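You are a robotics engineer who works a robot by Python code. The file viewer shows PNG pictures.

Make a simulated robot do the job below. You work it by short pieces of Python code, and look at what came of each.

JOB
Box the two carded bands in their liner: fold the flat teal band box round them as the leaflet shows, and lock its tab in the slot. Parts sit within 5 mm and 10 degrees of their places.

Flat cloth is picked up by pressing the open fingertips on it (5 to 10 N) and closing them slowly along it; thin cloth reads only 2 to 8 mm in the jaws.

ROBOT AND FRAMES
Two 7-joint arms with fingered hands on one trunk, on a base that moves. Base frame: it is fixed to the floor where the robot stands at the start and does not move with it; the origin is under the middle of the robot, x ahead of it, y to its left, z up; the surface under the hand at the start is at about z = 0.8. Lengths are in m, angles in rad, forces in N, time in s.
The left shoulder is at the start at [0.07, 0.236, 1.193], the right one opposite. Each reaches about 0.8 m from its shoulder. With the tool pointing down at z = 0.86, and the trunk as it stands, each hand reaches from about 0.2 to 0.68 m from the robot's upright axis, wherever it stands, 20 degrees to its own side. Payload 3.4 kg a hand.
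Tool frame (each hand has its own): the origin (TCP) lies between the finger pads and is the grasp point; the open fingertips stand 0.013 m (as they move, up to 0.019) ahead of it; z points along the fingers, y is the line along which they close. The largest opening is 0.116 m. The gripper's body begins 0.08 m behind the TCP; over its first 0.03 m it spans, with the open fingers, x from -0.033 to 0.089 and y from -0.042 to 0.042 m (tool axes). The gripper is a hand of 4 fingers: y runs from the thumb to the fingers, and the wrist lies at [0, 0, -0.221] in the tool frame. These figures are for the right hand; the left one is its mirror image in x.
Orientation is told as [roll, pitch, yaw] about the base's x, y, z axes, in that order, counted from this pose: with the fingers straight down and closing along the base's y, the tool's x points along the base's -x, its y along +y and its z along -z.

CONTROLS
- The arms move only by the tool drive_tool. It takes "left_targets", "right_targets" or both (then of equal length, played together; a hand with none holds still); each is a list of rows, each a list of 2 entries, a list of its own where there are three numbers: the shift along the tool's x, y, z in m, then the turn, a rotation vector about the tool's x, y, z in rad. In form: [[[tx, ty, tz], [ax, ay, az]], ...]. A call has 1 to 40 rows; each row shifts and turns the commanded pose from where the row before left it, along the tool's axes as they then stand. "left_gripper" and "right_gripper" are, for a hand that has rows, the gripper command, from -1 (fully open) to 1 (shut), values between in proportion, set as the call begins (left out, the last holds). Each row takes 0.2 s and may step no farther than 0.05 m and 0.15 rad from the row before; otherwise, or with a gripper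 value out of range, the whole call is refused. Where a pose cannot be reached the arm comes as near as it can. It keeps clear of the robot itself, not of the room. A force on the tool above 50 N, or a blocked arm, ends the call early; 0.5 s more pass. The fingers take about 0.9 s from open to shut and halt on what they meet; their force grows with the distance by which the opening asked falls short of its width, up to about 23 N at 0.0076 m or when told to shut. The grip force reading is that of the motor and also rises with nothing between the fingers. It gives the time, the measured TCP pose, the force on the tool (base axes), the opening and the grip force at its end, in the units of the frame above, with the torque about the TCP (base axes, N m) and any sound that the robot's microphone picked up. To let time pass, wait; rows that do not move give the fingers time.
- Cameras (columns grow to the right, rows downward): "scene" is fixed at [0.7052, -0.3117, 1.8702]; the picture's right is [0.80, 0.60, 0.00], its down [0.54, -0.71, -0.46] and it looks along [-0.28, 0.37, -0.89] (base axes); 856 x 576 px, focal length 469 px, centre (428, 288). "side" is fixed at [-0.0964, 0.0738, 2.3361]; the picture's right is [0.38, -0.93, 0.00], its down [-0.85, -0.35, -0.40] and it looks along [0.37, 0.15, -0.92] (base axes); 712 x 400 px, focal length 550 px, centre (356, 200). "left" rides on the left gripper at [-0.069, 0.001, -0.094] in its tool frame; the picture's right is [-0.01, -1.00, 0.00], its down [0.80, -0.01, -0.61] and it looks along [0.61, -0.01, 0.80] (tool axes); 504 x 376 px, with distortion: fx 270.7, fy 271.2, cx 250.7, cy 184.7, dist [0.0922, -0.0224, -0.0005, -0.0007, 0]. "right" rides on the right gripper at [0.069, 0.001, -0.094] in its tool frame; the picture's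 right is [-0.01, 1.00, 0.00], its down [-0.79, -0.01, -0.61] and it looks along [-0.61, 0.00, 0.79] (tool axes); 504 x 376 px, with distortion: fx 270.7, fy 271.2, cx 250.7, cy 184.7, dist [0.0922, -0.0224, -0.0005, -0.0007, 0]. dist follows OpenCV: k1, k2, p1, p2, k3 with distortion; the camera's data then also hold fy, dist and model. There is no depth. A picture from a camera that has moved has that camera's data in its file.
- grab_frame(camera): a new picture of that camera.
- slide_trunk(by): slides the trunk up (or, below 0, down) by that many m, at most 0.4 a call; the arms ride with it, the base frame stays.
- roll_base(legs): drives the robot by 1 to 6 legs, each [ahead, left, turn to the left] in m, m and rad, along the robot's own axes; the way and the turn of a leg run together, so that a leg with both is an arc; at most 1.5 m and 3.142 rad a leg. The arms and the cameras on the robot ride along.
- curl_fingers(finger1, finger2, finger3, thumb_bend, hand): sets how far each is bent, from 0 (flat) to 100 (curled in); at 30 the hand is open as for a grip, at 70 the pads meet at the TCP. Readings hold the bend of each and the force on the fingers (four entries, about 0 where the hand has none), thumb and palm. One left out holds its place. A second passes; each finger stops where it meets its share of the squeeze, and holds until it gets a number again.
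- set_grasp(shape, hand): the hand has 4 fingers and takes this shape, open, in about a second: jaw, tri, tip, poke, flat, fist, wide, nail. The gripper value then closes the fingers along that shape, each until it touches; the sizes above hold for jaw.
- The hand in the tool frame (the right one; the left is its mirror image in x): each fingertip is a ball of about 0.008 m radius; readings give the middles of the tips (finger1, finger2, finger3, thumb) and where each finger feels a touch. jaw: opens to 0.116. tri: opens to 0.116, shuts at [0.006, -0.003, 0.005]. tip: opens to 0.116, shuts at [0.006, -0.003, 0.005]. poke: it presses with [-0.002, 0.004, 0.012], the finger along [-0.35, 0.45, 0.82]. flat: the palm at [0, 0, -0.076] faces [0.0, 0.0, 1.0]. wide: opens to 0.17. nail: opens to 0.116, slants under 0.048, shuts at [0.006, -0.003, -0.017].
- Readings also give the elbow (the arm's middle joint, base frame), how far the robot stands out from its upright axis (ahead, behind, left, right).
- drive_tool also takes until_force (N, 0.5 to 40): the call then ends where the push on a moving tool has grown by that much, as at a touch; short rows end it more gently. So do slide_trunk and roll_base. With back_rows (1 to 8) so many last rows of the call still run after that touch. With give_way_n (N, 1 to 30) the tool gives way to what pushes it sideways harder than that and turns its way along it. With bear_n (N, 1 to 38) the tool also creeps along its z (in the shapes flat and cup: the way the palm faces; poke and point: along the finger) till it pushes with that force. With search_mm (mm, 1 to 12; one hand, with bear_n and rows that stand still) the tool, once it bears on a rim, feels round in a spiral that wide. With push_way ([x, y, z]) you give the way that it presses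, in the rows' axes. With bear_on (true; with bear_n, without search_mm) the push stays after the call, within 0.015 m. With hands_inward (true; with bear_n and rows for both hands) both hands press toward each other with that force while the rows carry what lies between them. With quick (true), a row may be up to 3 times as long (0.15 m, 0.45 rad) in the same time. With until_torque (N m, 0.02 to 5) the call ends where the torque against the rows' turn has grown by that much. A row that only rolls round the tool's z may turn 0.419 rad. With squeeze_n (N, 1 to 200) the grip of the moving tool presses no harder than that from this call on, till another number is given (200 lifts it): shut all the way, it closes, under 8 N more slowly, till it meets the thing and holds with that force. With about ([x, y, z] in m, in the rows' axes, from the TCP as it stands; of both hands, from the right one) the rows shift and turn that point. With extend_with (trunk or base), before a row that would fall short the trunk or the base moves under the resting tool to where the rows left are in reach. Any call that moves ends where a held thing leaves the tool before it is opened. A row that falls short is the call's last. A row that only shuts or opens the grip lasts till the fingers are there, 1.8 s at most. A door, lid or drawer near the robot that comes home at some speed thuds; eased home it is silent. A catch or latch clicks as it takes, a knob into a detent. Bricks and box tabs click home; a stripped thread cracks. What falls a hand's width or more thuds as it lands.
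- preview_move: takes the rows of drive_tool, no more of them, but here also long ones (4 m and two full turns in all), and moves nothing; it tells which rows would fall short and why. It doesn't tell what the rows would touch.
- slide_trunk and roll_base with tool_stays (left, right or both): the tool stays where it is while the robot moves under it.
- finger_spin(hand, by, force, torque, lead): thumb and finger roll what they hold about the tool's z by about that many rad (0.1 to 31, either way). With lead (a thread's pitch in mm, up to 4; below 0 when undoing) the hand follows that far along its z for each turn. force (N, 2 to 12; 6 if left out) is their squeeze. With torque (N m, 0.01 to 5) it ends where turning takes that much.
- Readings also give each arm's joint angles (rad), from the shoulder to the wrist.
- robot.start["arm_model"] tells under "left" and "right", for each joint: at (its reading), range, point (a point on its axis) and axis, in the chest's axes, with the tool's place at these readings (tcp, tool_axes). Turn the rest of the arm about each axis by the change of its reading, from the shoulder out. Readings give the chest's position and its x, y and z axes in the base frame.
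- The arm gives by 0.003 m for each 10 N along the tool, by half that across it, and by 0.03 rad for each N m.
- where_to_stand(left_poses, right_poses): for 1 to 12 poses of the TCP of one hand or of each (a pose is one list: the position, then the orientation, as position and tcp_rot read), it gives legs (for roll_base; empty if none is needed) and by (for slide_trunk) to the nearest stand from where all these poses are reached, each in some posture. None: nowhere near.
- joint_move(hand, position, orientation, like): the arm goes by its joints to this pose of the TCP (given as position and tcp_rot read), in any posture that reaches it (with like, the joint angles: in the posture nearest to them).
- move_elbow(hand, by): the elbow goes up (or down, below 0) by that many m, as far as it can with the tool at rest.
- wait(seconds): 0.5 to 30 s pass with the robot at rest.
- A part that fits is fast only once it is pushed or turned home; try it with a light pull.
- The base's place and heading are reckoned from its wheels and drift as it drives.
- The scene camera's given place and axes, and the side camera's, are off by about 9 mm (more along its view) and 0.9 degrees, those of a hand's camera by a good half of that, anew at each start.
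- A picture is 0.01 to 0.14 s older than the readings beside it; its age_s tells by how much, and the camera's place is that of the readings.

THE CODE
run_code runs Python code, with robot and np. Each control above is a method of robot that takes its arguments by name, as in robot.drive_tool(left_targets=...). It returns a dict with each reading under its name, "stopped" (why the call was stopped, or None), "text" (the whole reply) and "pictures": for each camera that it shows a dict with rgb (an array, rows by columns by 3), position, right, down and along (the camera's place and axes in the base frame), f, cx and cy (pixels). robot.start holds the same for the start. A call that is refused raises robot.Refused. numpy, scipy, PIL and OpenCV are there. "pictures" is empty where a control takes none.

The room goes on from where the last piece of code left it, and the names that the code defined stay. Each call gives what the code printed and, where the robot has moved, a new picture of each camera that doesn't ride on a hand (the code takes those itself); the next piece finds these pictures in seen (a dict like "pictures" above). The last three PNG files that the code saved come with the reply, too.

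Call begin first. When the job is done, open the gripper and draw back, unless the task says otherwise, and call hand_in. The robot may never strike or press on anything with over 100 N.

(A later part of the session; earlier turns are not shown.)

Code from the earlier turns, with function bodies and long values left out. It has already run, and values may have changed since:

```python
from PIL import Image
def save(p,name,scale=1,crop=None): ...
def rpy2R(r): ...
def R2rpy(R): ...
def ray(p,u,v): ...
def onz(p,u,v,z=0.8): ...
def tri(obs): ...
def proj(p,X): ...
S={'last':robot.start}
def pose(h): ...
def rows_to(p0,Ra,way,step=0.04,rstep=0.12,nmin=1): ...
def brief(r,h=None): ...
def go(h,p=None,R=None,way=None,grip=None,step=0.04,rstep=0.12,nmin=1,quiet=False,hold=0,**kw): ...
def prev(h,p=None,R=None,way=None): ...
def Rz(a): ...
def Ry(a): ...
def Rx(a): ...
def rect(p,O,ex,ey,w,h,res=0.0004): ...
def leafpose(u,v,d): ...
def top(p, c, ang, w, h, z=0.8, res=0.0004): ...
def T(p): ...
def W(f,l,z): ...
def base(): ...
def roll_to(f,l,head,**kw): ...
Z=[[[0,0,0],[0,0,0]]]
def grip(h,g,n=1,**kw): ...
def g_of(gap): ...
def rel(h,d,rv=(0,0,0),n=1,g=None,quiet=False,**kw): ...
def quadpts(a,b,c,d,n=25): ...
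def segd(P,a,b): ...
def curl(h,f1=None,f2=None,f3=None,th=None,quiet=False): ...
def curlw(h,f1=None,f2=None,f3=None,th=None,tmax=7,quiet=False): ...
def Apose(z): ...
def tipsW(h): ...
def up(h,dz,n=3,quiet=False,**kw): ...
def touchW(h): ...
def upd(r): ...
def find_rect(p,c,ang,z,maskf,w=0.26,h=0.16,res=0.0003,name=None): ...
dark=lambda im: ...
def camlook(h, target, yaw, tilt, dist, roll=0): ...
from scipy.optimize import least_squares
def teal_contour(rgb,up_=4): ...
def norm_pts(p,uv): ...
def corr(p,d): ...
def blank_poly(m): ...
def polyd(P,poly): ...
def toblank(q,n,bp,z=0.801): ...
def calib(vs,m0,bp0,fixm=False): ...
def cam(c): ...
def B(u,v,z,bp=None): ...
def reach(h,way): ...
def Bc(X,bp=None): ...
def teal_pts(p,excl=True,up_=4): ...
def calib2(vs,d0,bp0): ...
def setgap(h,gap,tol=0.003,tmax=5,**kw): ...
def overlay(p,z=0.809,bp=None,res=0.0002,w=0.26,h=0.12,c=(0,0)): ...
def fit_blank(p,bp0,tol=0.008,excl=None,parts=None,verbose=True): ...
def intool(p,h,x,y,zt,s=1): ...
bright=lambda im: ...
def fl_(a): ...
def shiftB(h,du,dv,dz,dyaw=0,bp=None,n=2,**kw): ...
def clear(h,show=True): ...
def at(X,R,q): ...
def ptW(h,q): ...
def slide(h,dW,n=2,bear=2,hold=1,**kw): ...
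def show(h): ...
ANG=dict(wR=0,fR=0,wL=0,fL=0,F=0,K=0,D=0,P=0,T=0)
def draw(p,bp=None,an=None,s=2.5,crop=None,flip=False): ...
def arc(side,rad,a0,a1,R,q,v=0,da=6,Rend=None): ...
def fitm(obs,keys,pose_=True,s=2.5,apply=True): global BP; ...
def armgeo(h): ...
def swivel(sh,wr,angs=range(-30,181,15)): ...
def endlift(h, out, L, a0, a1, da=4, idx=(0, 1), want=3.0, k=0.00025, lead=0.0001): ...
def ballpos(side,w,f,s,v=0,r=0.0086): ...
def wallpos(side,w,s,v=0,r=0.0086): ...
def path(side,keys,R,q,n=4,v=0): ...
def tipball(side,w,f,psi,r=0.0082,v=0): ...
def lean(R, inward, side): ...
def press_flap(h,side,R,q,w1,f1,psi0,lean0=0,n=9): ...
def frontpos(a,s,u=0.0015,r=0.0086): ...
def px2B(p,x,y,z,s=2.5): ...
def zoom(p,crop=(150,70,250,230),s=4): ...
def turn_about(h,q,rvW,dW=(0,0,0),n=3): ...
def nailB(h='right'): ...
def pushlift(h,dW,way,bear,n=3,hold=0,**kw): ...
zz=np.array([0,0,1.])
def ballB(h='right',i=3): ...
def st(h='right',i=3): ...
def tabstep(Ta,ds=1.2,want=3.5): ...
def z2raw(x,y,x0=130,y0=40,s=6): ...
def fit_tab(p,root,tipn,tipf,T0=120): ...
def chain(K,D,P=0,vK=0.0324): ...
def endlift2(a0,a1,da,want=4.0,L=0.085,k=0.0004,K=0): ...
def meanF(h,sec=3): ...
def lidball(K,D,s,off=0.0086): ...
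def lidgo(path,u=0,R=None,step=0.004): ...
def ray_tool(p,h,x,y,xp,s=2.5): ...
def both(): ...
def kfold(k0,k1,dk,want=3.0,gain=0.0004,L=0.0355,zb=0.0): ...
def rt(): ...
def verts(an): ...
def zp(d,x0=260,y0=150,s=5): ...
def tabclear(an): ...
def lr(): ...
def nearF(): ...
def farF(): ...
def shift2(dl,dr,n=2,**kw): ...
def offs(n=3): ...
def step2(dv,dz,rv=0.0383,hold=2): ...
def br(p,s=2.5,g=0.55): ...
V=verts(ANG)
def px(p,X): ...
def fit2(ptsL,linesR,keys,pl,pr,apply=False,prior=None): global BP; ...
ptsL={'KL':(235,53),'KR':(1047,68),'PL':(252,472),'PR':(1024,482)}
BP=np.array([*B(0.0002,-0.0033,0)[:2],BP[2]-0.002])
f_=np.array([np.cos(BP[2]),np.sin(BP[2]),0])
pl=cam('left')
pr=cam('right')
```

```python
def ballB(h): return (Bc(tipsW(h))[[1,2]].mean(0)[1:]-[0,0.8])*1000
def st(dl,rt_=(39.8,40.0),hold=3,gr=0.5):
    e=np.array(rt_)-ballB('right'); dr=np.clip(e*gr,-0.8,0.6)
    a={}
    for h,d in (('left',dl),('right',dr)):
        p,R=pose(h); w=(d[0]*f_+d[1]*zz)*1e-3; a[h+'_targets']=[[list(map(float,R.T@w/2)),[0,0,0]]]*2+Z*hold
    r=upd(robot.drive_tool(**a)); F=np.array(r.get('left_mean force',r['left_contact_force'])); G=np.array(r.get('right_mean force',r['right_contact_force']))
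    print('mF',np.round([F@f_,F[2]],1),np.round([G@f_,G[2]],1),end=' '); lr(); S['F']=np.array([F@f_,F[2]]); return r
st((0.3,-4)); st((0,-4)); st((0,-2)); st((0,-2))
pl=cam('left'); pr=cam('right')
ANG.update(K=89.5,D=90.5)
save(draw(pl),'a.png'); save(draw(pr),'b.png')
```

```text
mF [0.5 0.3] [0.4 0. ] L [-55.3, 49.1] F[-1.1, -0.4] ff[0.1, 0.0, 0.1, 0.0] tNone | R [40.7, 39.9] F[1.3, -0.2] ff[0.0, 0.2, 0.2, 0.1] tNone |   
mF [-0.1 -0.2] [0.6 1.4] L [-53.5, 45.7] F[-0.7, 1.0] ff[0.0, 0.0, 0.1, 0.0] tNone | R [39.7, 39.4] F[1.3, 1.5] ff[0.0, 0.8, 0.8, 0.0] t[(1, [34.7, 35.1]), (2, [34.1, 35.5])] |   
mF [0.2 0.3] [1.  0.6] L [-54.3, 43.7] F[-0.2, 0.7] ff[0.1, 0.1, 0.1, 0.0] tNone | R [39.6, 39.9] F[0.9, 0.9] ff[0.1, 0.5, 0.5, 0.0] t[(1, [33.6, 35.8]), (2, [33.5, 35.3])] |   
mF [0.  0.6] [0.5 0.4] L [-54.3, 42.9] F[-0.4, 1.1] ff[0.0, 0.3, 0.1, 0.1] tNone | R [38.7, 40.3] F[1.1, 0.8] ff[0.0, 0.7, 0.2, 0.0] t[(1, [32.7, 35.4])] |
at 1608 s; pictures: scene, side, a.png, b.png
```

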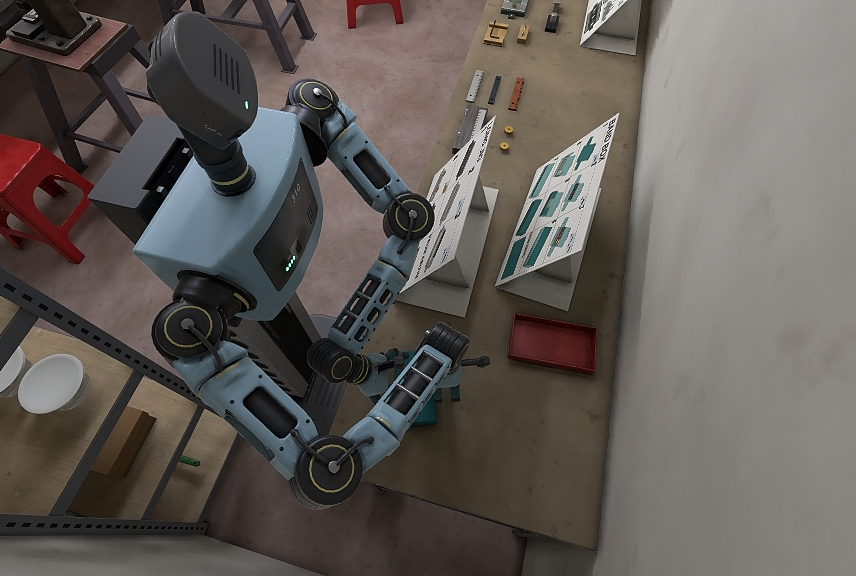

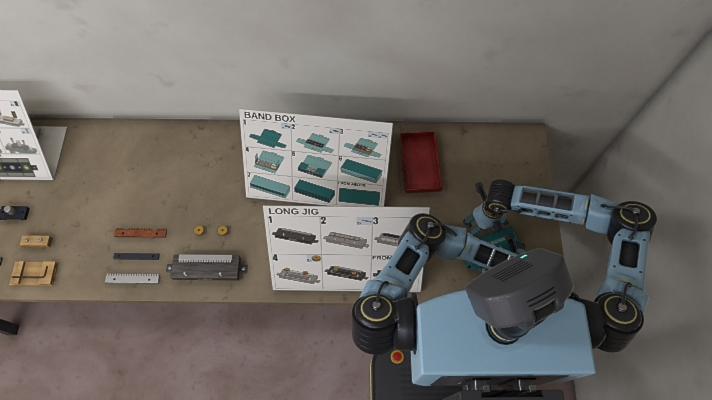

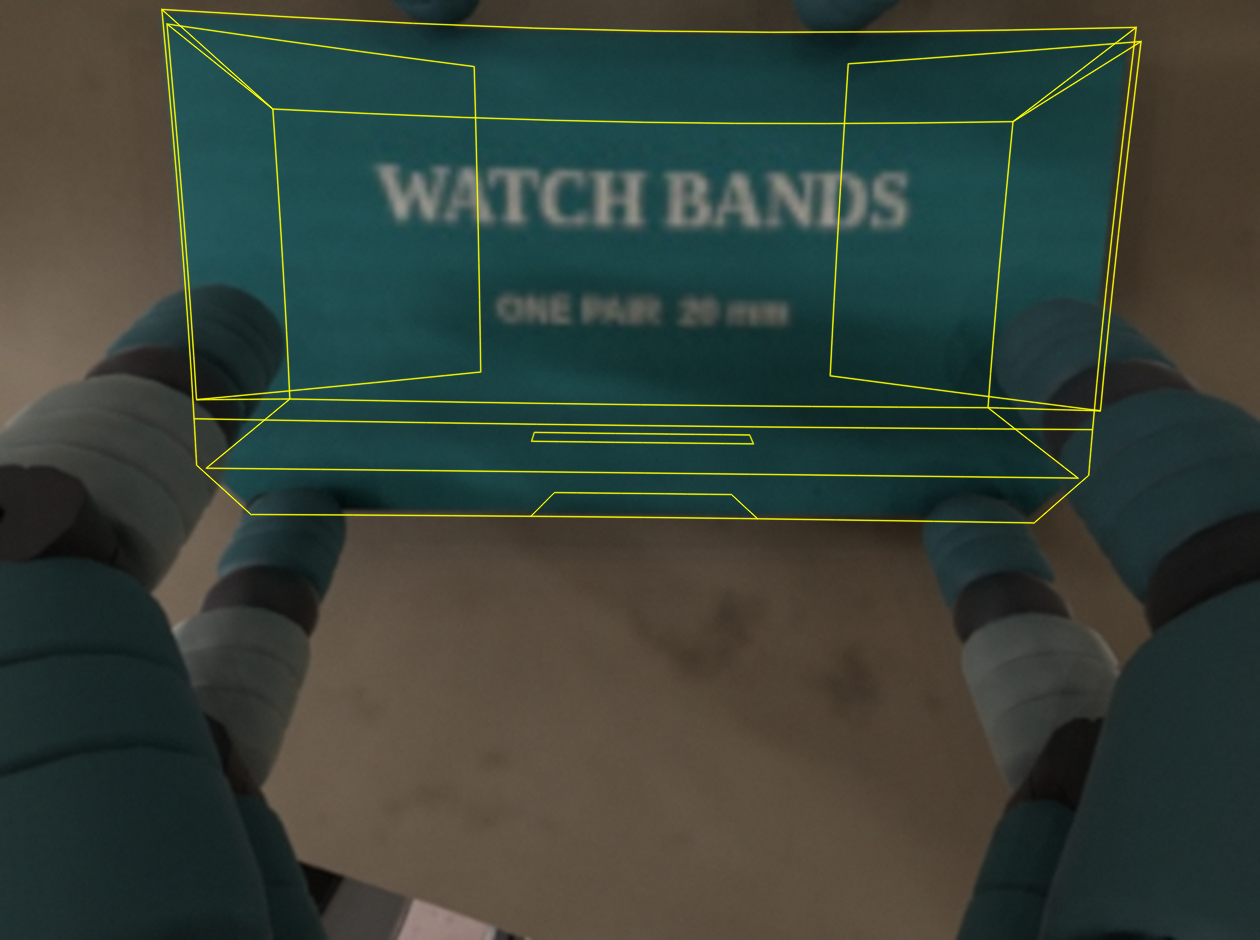

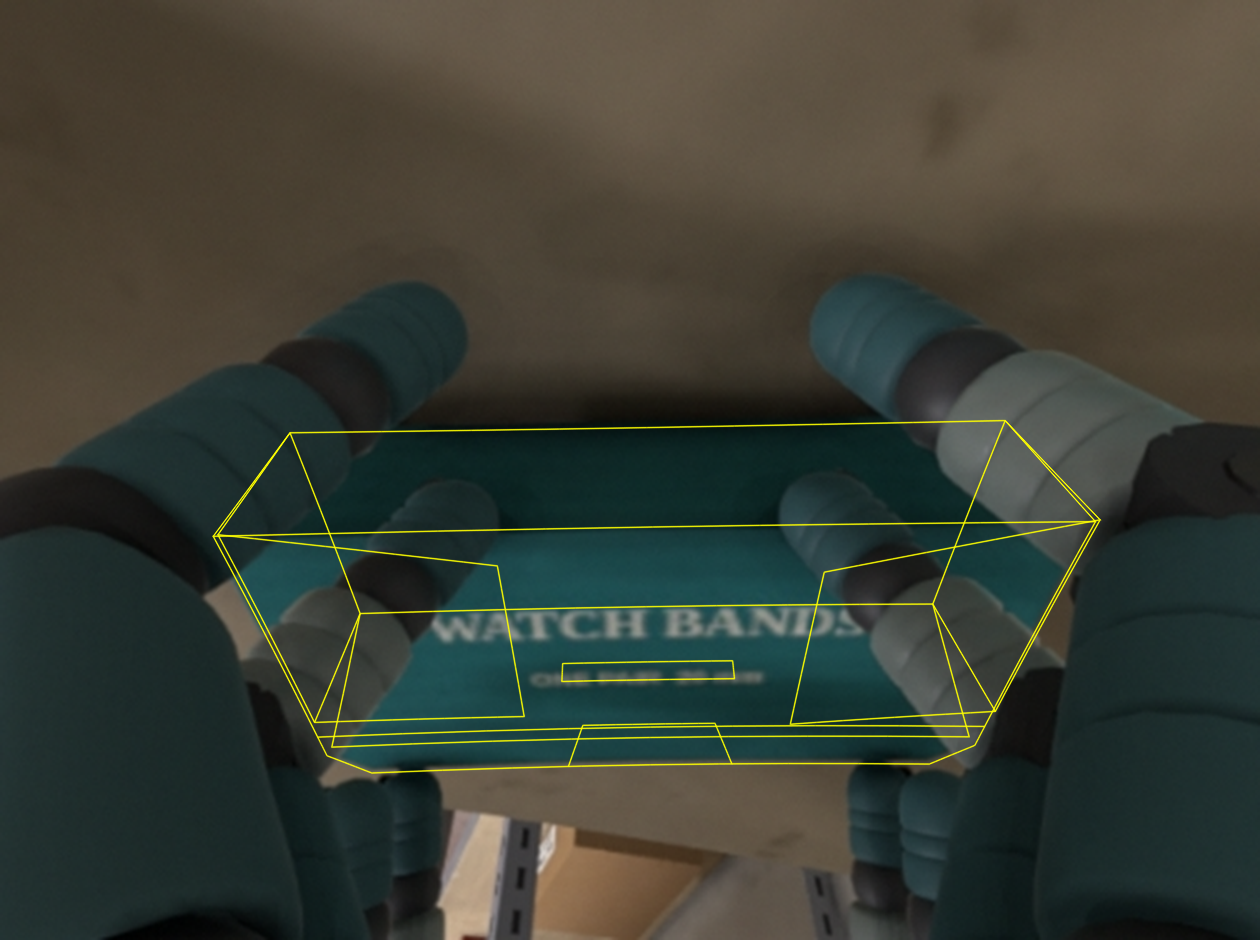

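```python
RT_=(39.3,40.0)
st((-2,-0.3),RT_)
for i in range(5):
    b=ballB('left'); dv=np.clip((-56.3-b[0])*0.7+0.2,-0.8,0.8)
    st((dv,-1.2),RT_)
    if np.linalg.norm(S['F'])>8: break
pl=cam('left'); pr=cam('right')
save(br(pl),'a.png'); save(br(pr),'b.png')
```

```text
mF [0.  0.7] [0.3 1.1] L [-56.2, 41.2] F[0.1, -0.6] ff[0.0, 0.1, 0.4, 0.0] t[(2, [-52.1, 36.0])] | R [39.2, 39.9] F[1.0, 0.9] ff[0.1, 0.2, 0.6, 0.0] t[(2, [32.9, 36.3])] |   
mF [-0.3  0.6] [0.8 0.8] L [-55.7, 39.9] F[-0.1, 0.2] ff[0.0, 0.3, 0.7, 0.0] t[(1, [-50.6, 34.4]), (2, [-51.0, 33.9])] | R [39.2, 39.6] F[0.7, 0.4] ff[0.0, 0.4, 0.6, 0.1] t[(1, [32.8, 36.1]), (2, [33.0, 34.8])] |   
mF [-0.3  0.7] [0.6 0.6] L [-55.7, 38.8] F[-0.6, 1.2] ff[0.0, 0.6, 0.5, 0.1] t[(1, [-50.8, 33.2]), (2, [-51.2, 33.9])] | R [39.1, 39.7] F[0.5, 0.5] ff[0.0, 0.6, 0.5, 0.1] t[(1, [32.2, 36.1]), (2, [33.2, 35.2])] |   
mF [-0.5  1.4] [0.5 1. ] L [-56.8, 38.6] F[-0.5, 0.8] ff[0.0, 0.3, 0.5, 0.0] t[(1, [-50.8, 33.3]), (2, [-50.4, 34.6])] | R [39.6, 40.9] F[1.4, 0.8] ff[0.0, 0.4, 0.4, 0.0] t[(2, [33.0, 34.7])] |   
mF [-1.4  1.2] [1.1 1. ] L [-56.7, 37.1] F[-1.1, 1.8] ff[0.0, 0.9, 1.2, 0.0] t[(1, [-50.8, 32.2]), (2, [-50.5, 33.3])] | R [38.7, 40.1] F[1.4, 1.8] ff[0.0, 0.8, 0.7, 0.1] t[(1, [33.6, 35.4]), (2, [32.3, 35.9])] |   
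mF [-2.3  2.7] [0.9 1.3] L [-56.7, 37.4] F[-1.1, 2.0] ff[0.0, 1.8, 0.9, 0.1] t[(1, [-50.4, 33.2]), (2, [-50.4, 33.8])] | R [39.6, 40.8] F[0.6, 0.4] ff[0.2, 0.3, 0.7, 0.1] t[(1, [34.6, 37.2]), (2, [34.0, 36.2])] |
at 1616 s; pictures: scene, side, a.png, b.png
```

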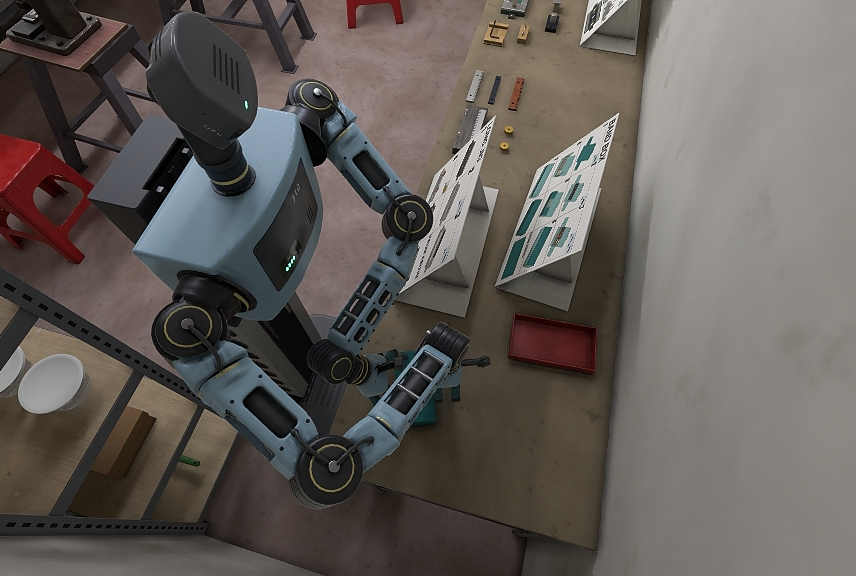

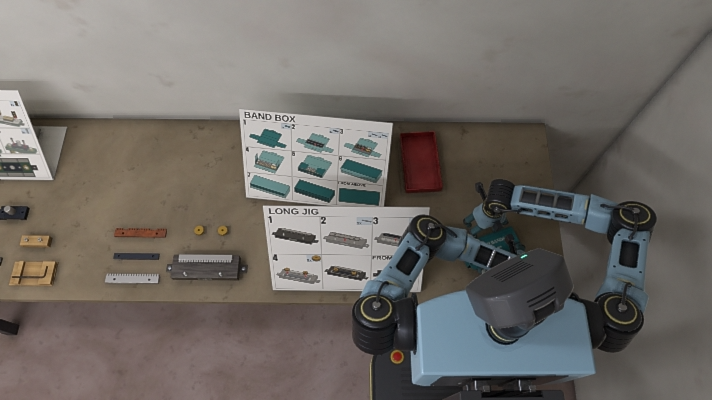

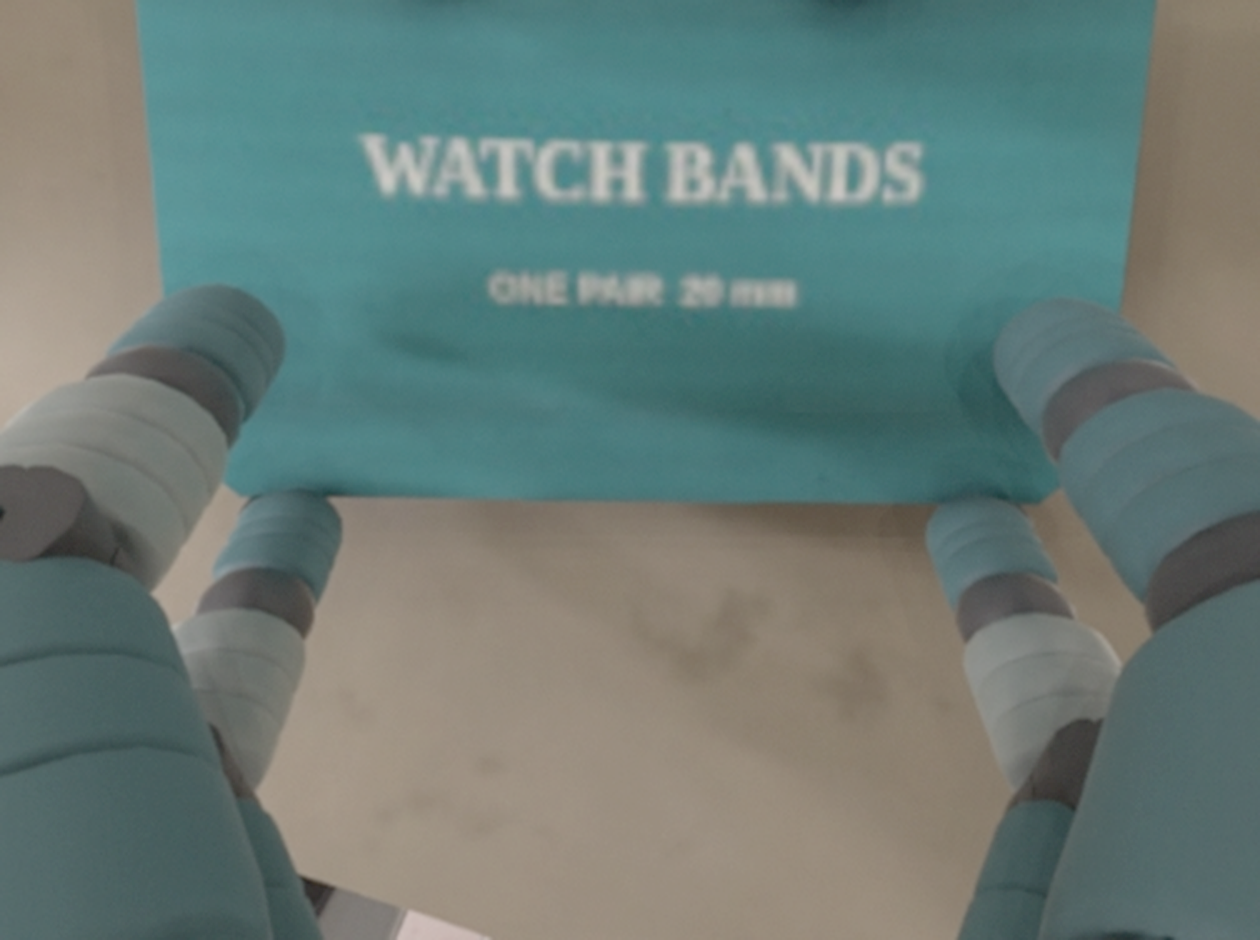

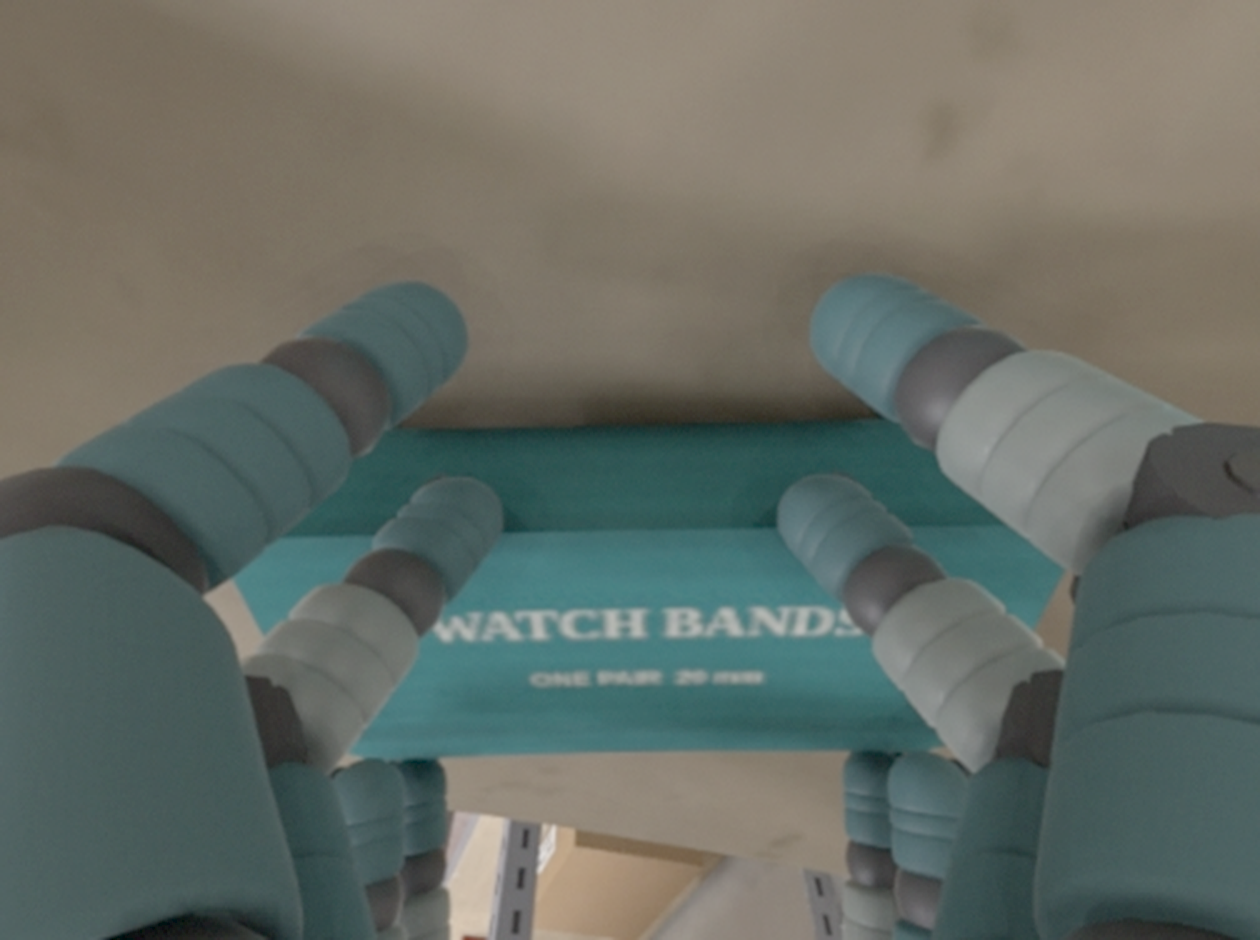

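```python
def beta():
    t=touchW('left'); tp=tipsW('left'); o=[]
    if t:
        for i in (1,2):
            if t[i] is not None:
                d=t[i]-tp[i]; o.append(np.degrees(np.arctan2(-d[2],d@f_)))
    return np.mean(o) if o else None
RT_=(39.3,39.8)
for i in range(6):
    st((1.0,-0.35),RT_,gr=0.6); b=beta(); F=S['F']; print('   beta',None if b is None else round(b),'phi',round(np.degrees(np.arctan2(F[1],-F[0]))))
    if np.linalg.norm(F)>10 or (b is not None and b<20): break
pl=cam('left'); pr=cam('right')
save(br(pl),'a.png'); save(br(pr),'b.png')
```

```text
mF [-3.2  3.8] [1.7 1.6] L [-56.1, 36.8] F[-3.4, 3.3] ff[0.1, 3.3, 1.6, 0.0] t[(1, [-50.9, 33.2]), (2, [-50.6, 33.1])] | R [39.6, 40.5] F[1.6, 2.0] ff[0.0, 1.4, 1.4, 0.0] t[(1, [35.1, 36.3]), (2, [34.5, 35.5])] |   
   beta 34 phi 50
mF [-3.5  4.2] [2.  1.8] L [-56.2, 37.0] F[-3.1, 3.7] ff[0.0, 1.9, 2.9, 0.0] t[(1, [-51.0, 32.8]), (2, [-50.7, 33.9])] | R [39.6, 40.5] F[2.2, 2.3] ff[0.1, 1.6, 1.5, 0.0] t[(1, [33.9, 36.0]), (2, [34.8, 36.9])] |   
   beta 34 phi 51
mF [-4.9  3.6] [4.2 3.4] L [-53.7, 35.2] F[-5.3, 4.0] ff[0.0, 3.0, 3.1, 0.1] t[(1, [-48.2, 30.5]), (2, [-47.2, 31.1])] | R [40.0, 40.3] F[3.5, 3.5] ff[0.0, 2.6, 2.2, 0.1] t[(1, [34.5, 36.3]), (2, [35.2, 36.4])] |   
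   beta 36 phi 36
mF [-5.9  5. ] [4.6 3.9] L [-54.7, 36.3] F[-6.5, 5.0] ff[0.0, 4.4, 2.7, 0.0] t[(1, [-48.4, 31.8]), (2, [-47.8, 31.9])] | R [39.5, 40.2] F[3.7, 3.6] ff[0.0, 3.3, 2.9, 0.0] t[(1, [34.6, 36.0]), (2, [35.0, 36.6])] |   
   beta 34 phi 41
mF [-6.4  3.6] [5.4 3.8] L [-54.4, 35.9] F[-5.7, 3.5] ff[0.0, 3.0, 3.6, 0.1] t[(1, [-50.0, 31.4]), (2, [-50.0, 31.5])] | R [39.4, 40.4] F[5.2, 4.1] ff[0.0, 3.4, 3.1, 0.0] t[(1, [34.6, 37.2]), (2, [34.4, 35.8])] |   
   beta 45 phi 30
mF [-6.   3.8] [5.8 4.8] L [-53.0, 35.0] F[-5.0, 3.3] ff[0.0, 3.0, 3.2, 0.0] t[(1, [-46.8, 31.9]), (2, [-46.6, 32.6])] | R [39.4, 39.7] F[4.5, 4.5] ff[0.0, 2.8, 4.1, 0.0] t[(1, [35.1, 35.7]), (2, [34.7, 35.2])] |   
   beta 24 phi 32
at 1624 s; pictures: scene, side, a.png, b.png
```

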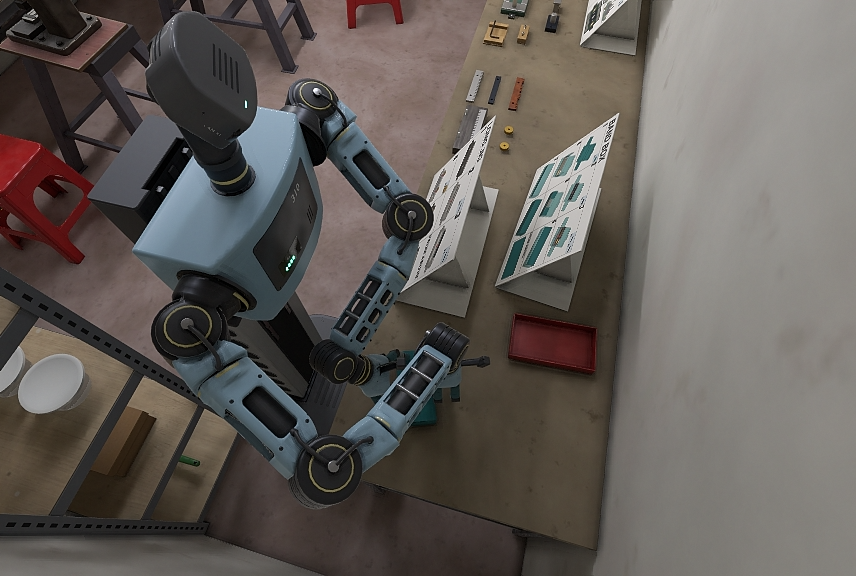

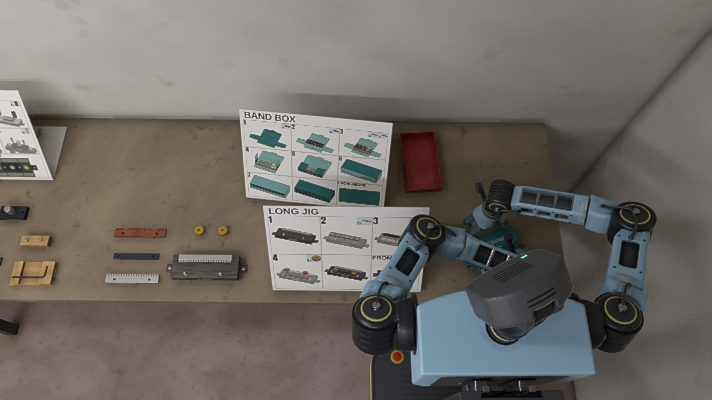

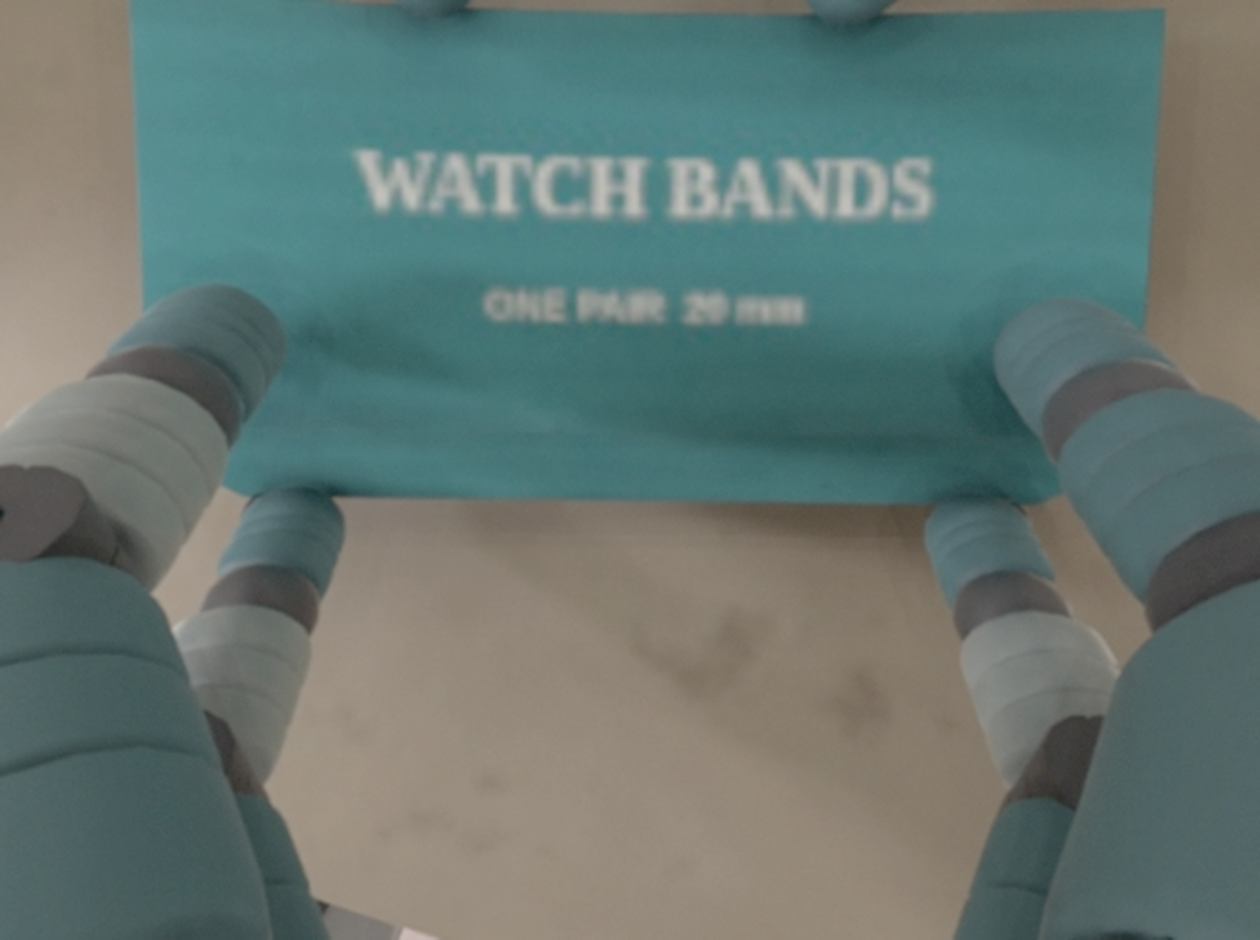

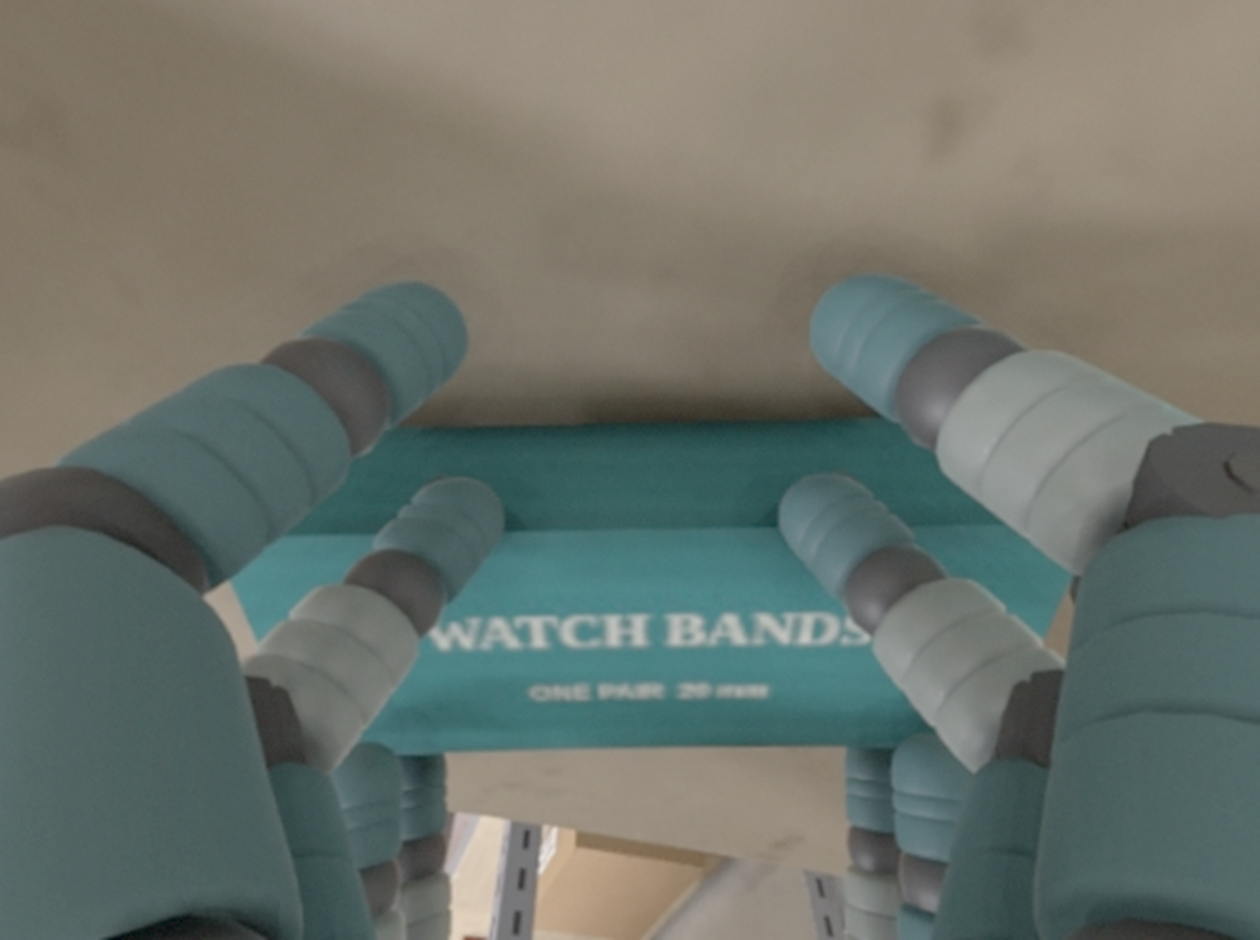

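```python
def fit3(yL,yR,keys=('K','D','P'),apply=True):
    def res(x):
        an=dict(ANG); an.update(dict(zip(keys,x))); V=verts(an); out=[]
        for p,ys in ((pl,yL),(pr,yR)):
            for k,y in ys.items():
                X=(V[k+'L']+V[k+'R'])/2+np.array([0,0,0.0006]); out.append((px(p,B(*X))[1]-y)/2.5)
        return out
    r=least_squares(res,[ANG[k] for k in keys]); an=dict(ANG); an.update(dict(zip(keys,r.x))); V=verts(an)
    print(dict(zip(keys,r.x.round(1))),r.fun.round(1),'theta',round(an['K']+an['D']+an['P']-180,1),{k:((V[k+'L'][1:]-[0,0.8])*1000).round(1).tolist() for k in ('K','D','P','T','F')})
    if apply: ANG.update(an)
ANG['P']=30
fit3({'K':14,'D':435,'P':500},{'K':529,'D':749})
save(draw(pl),'a.png'); save(draw(pr),'b.png')
```

```text
{'K': np.float64(91.4), 'D': np.float64(83.7), 'P': np.float64(49.7)} [-0.9  1.2 -0.  -0.3  0. ] theta 44.8 {'K': [31.6, 35.9], 'D': [-35.7, 41.7], 'P': [-48.0, 29.5], 'T': [-39.1, 25.0], 'F': [-44.0, 33.2]}
at 1624 s; pictures: a.png, b.png
```

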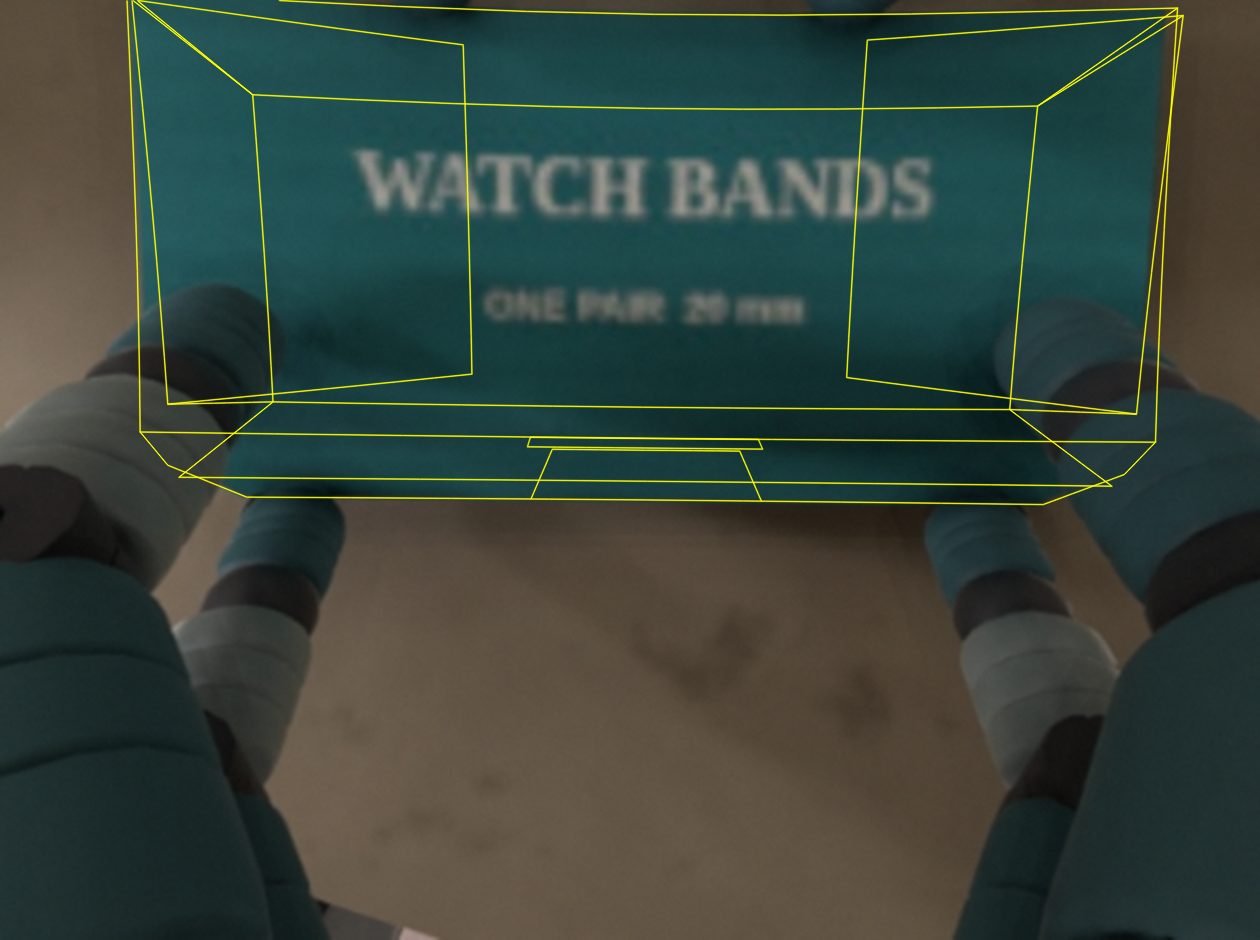

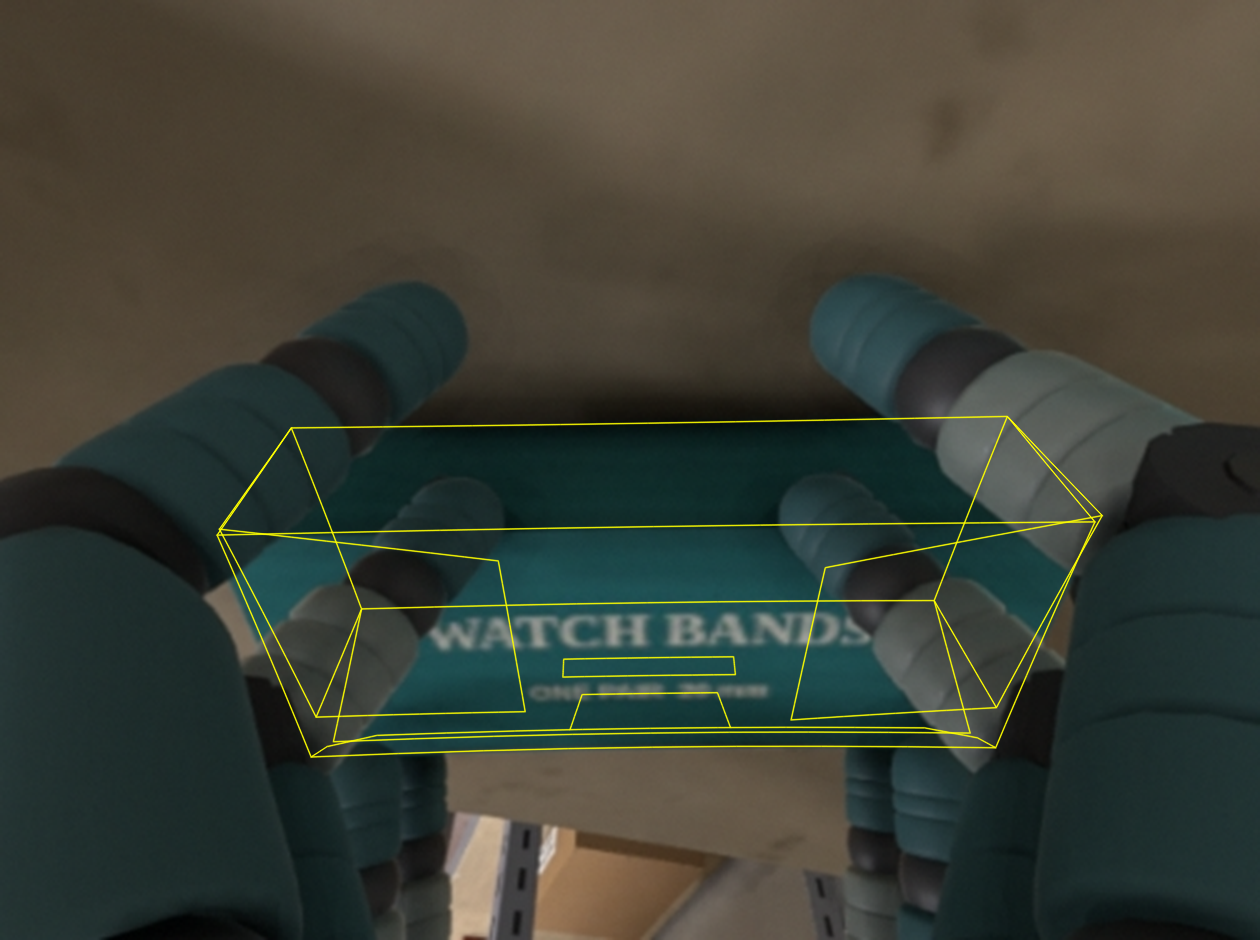

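```python
def adv(n,phi0=40,s=1.2,Fmax=10):
    for i in range(n):
        F=S['F']; phi=np.degrees(np.arctan2(F[1],-F[0])); a=np.radians(np.clip(55+(phi0-phi)*3,15,95))
        st((s*np.cos(a),-s*np.sin(a)),RT_,gr=0.6); b=beta(); F=S['F']; print('   dir',round(np.degrees(a)),'beta',None if b is None else round(b),'phi',round(np.degrees(np.arctan2(F[1],-F[0]))))
        if np.linalg.norm(F)>Fmax or (b is not None and b<12): break
RT_=(39.6,39.8)
adv(4)
pl=cam('left'); pr=cam('right')
save(br(pl),'a.png'); save(br(pr),'b.png')
```

```text
mF [-5.1  5.3] [3.4 4.7] L [-52.2, 35.3] F[-4.1, 4.9] ff[0.0, 4.3, 2.8, 0.1] t[(1, [-44.0, 32.6]), (2, [-44.1, 31.4])] | R [39.1, 39.1] F[2.8, 4.1] ff[0.0, 2.8, 2.4, 0.1] t[(1, [34.7, 34.9]), (2, [34.5, 35.6])] |   
   dir 78 beta 22 phi 46
mF [-4.2  1.6] [3.8 4. ] L [-50.0, 31.9] F[-3.6, 0.5] ff[0.0, 1.3, 2.4, 0.0] t[(1, [-42.4, 29.1]), (2, [-42.0, 28.6])] | R [39.6, 39.2] F[3.2, 3.8] ff[0.0, 2.2, 2.9, 0.0] t[(1, [35.5, 35.4]), (2, [34.7, 35.7])] |   
   dir 37 beta 21 phi 21
mF [-3.2  0.8] [2.9 3.8] L [-50.5, 30.8] F[-2.6, 1.2] ff[0.0, 0.1, 2.8, 0.0] t[(2, [-42.6, 28.4])] | R [39.6, 38.7] F[2.8, 4.2] ff[0.1, 2.2, 1.9, 0.0] t[(1, [34.7, 35.1]), (2, [34.7, 35.5])] |   
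   dir 95 beta 19 phi 14
mF [-1.9  2.1] [2.1 2.4] L [-49.5, 30.4] F[-1.7, 2.8] ff[0.0, 1.4, 1.5, 0.1] t[(1, [-41.9, 27.0]), (2, [-42.0, 27.5])] | R [39.3, 38.9] F[2.5, 2.3] ff[0.1, 1.5, 1.3, 0.1] t[(1, [34.7, 35.6]), (2, [34.4, 36.4])] |   
   dir 95 beta 23 phi 47
at 1629 s; pictures: scene, side, a.png, b.png
```

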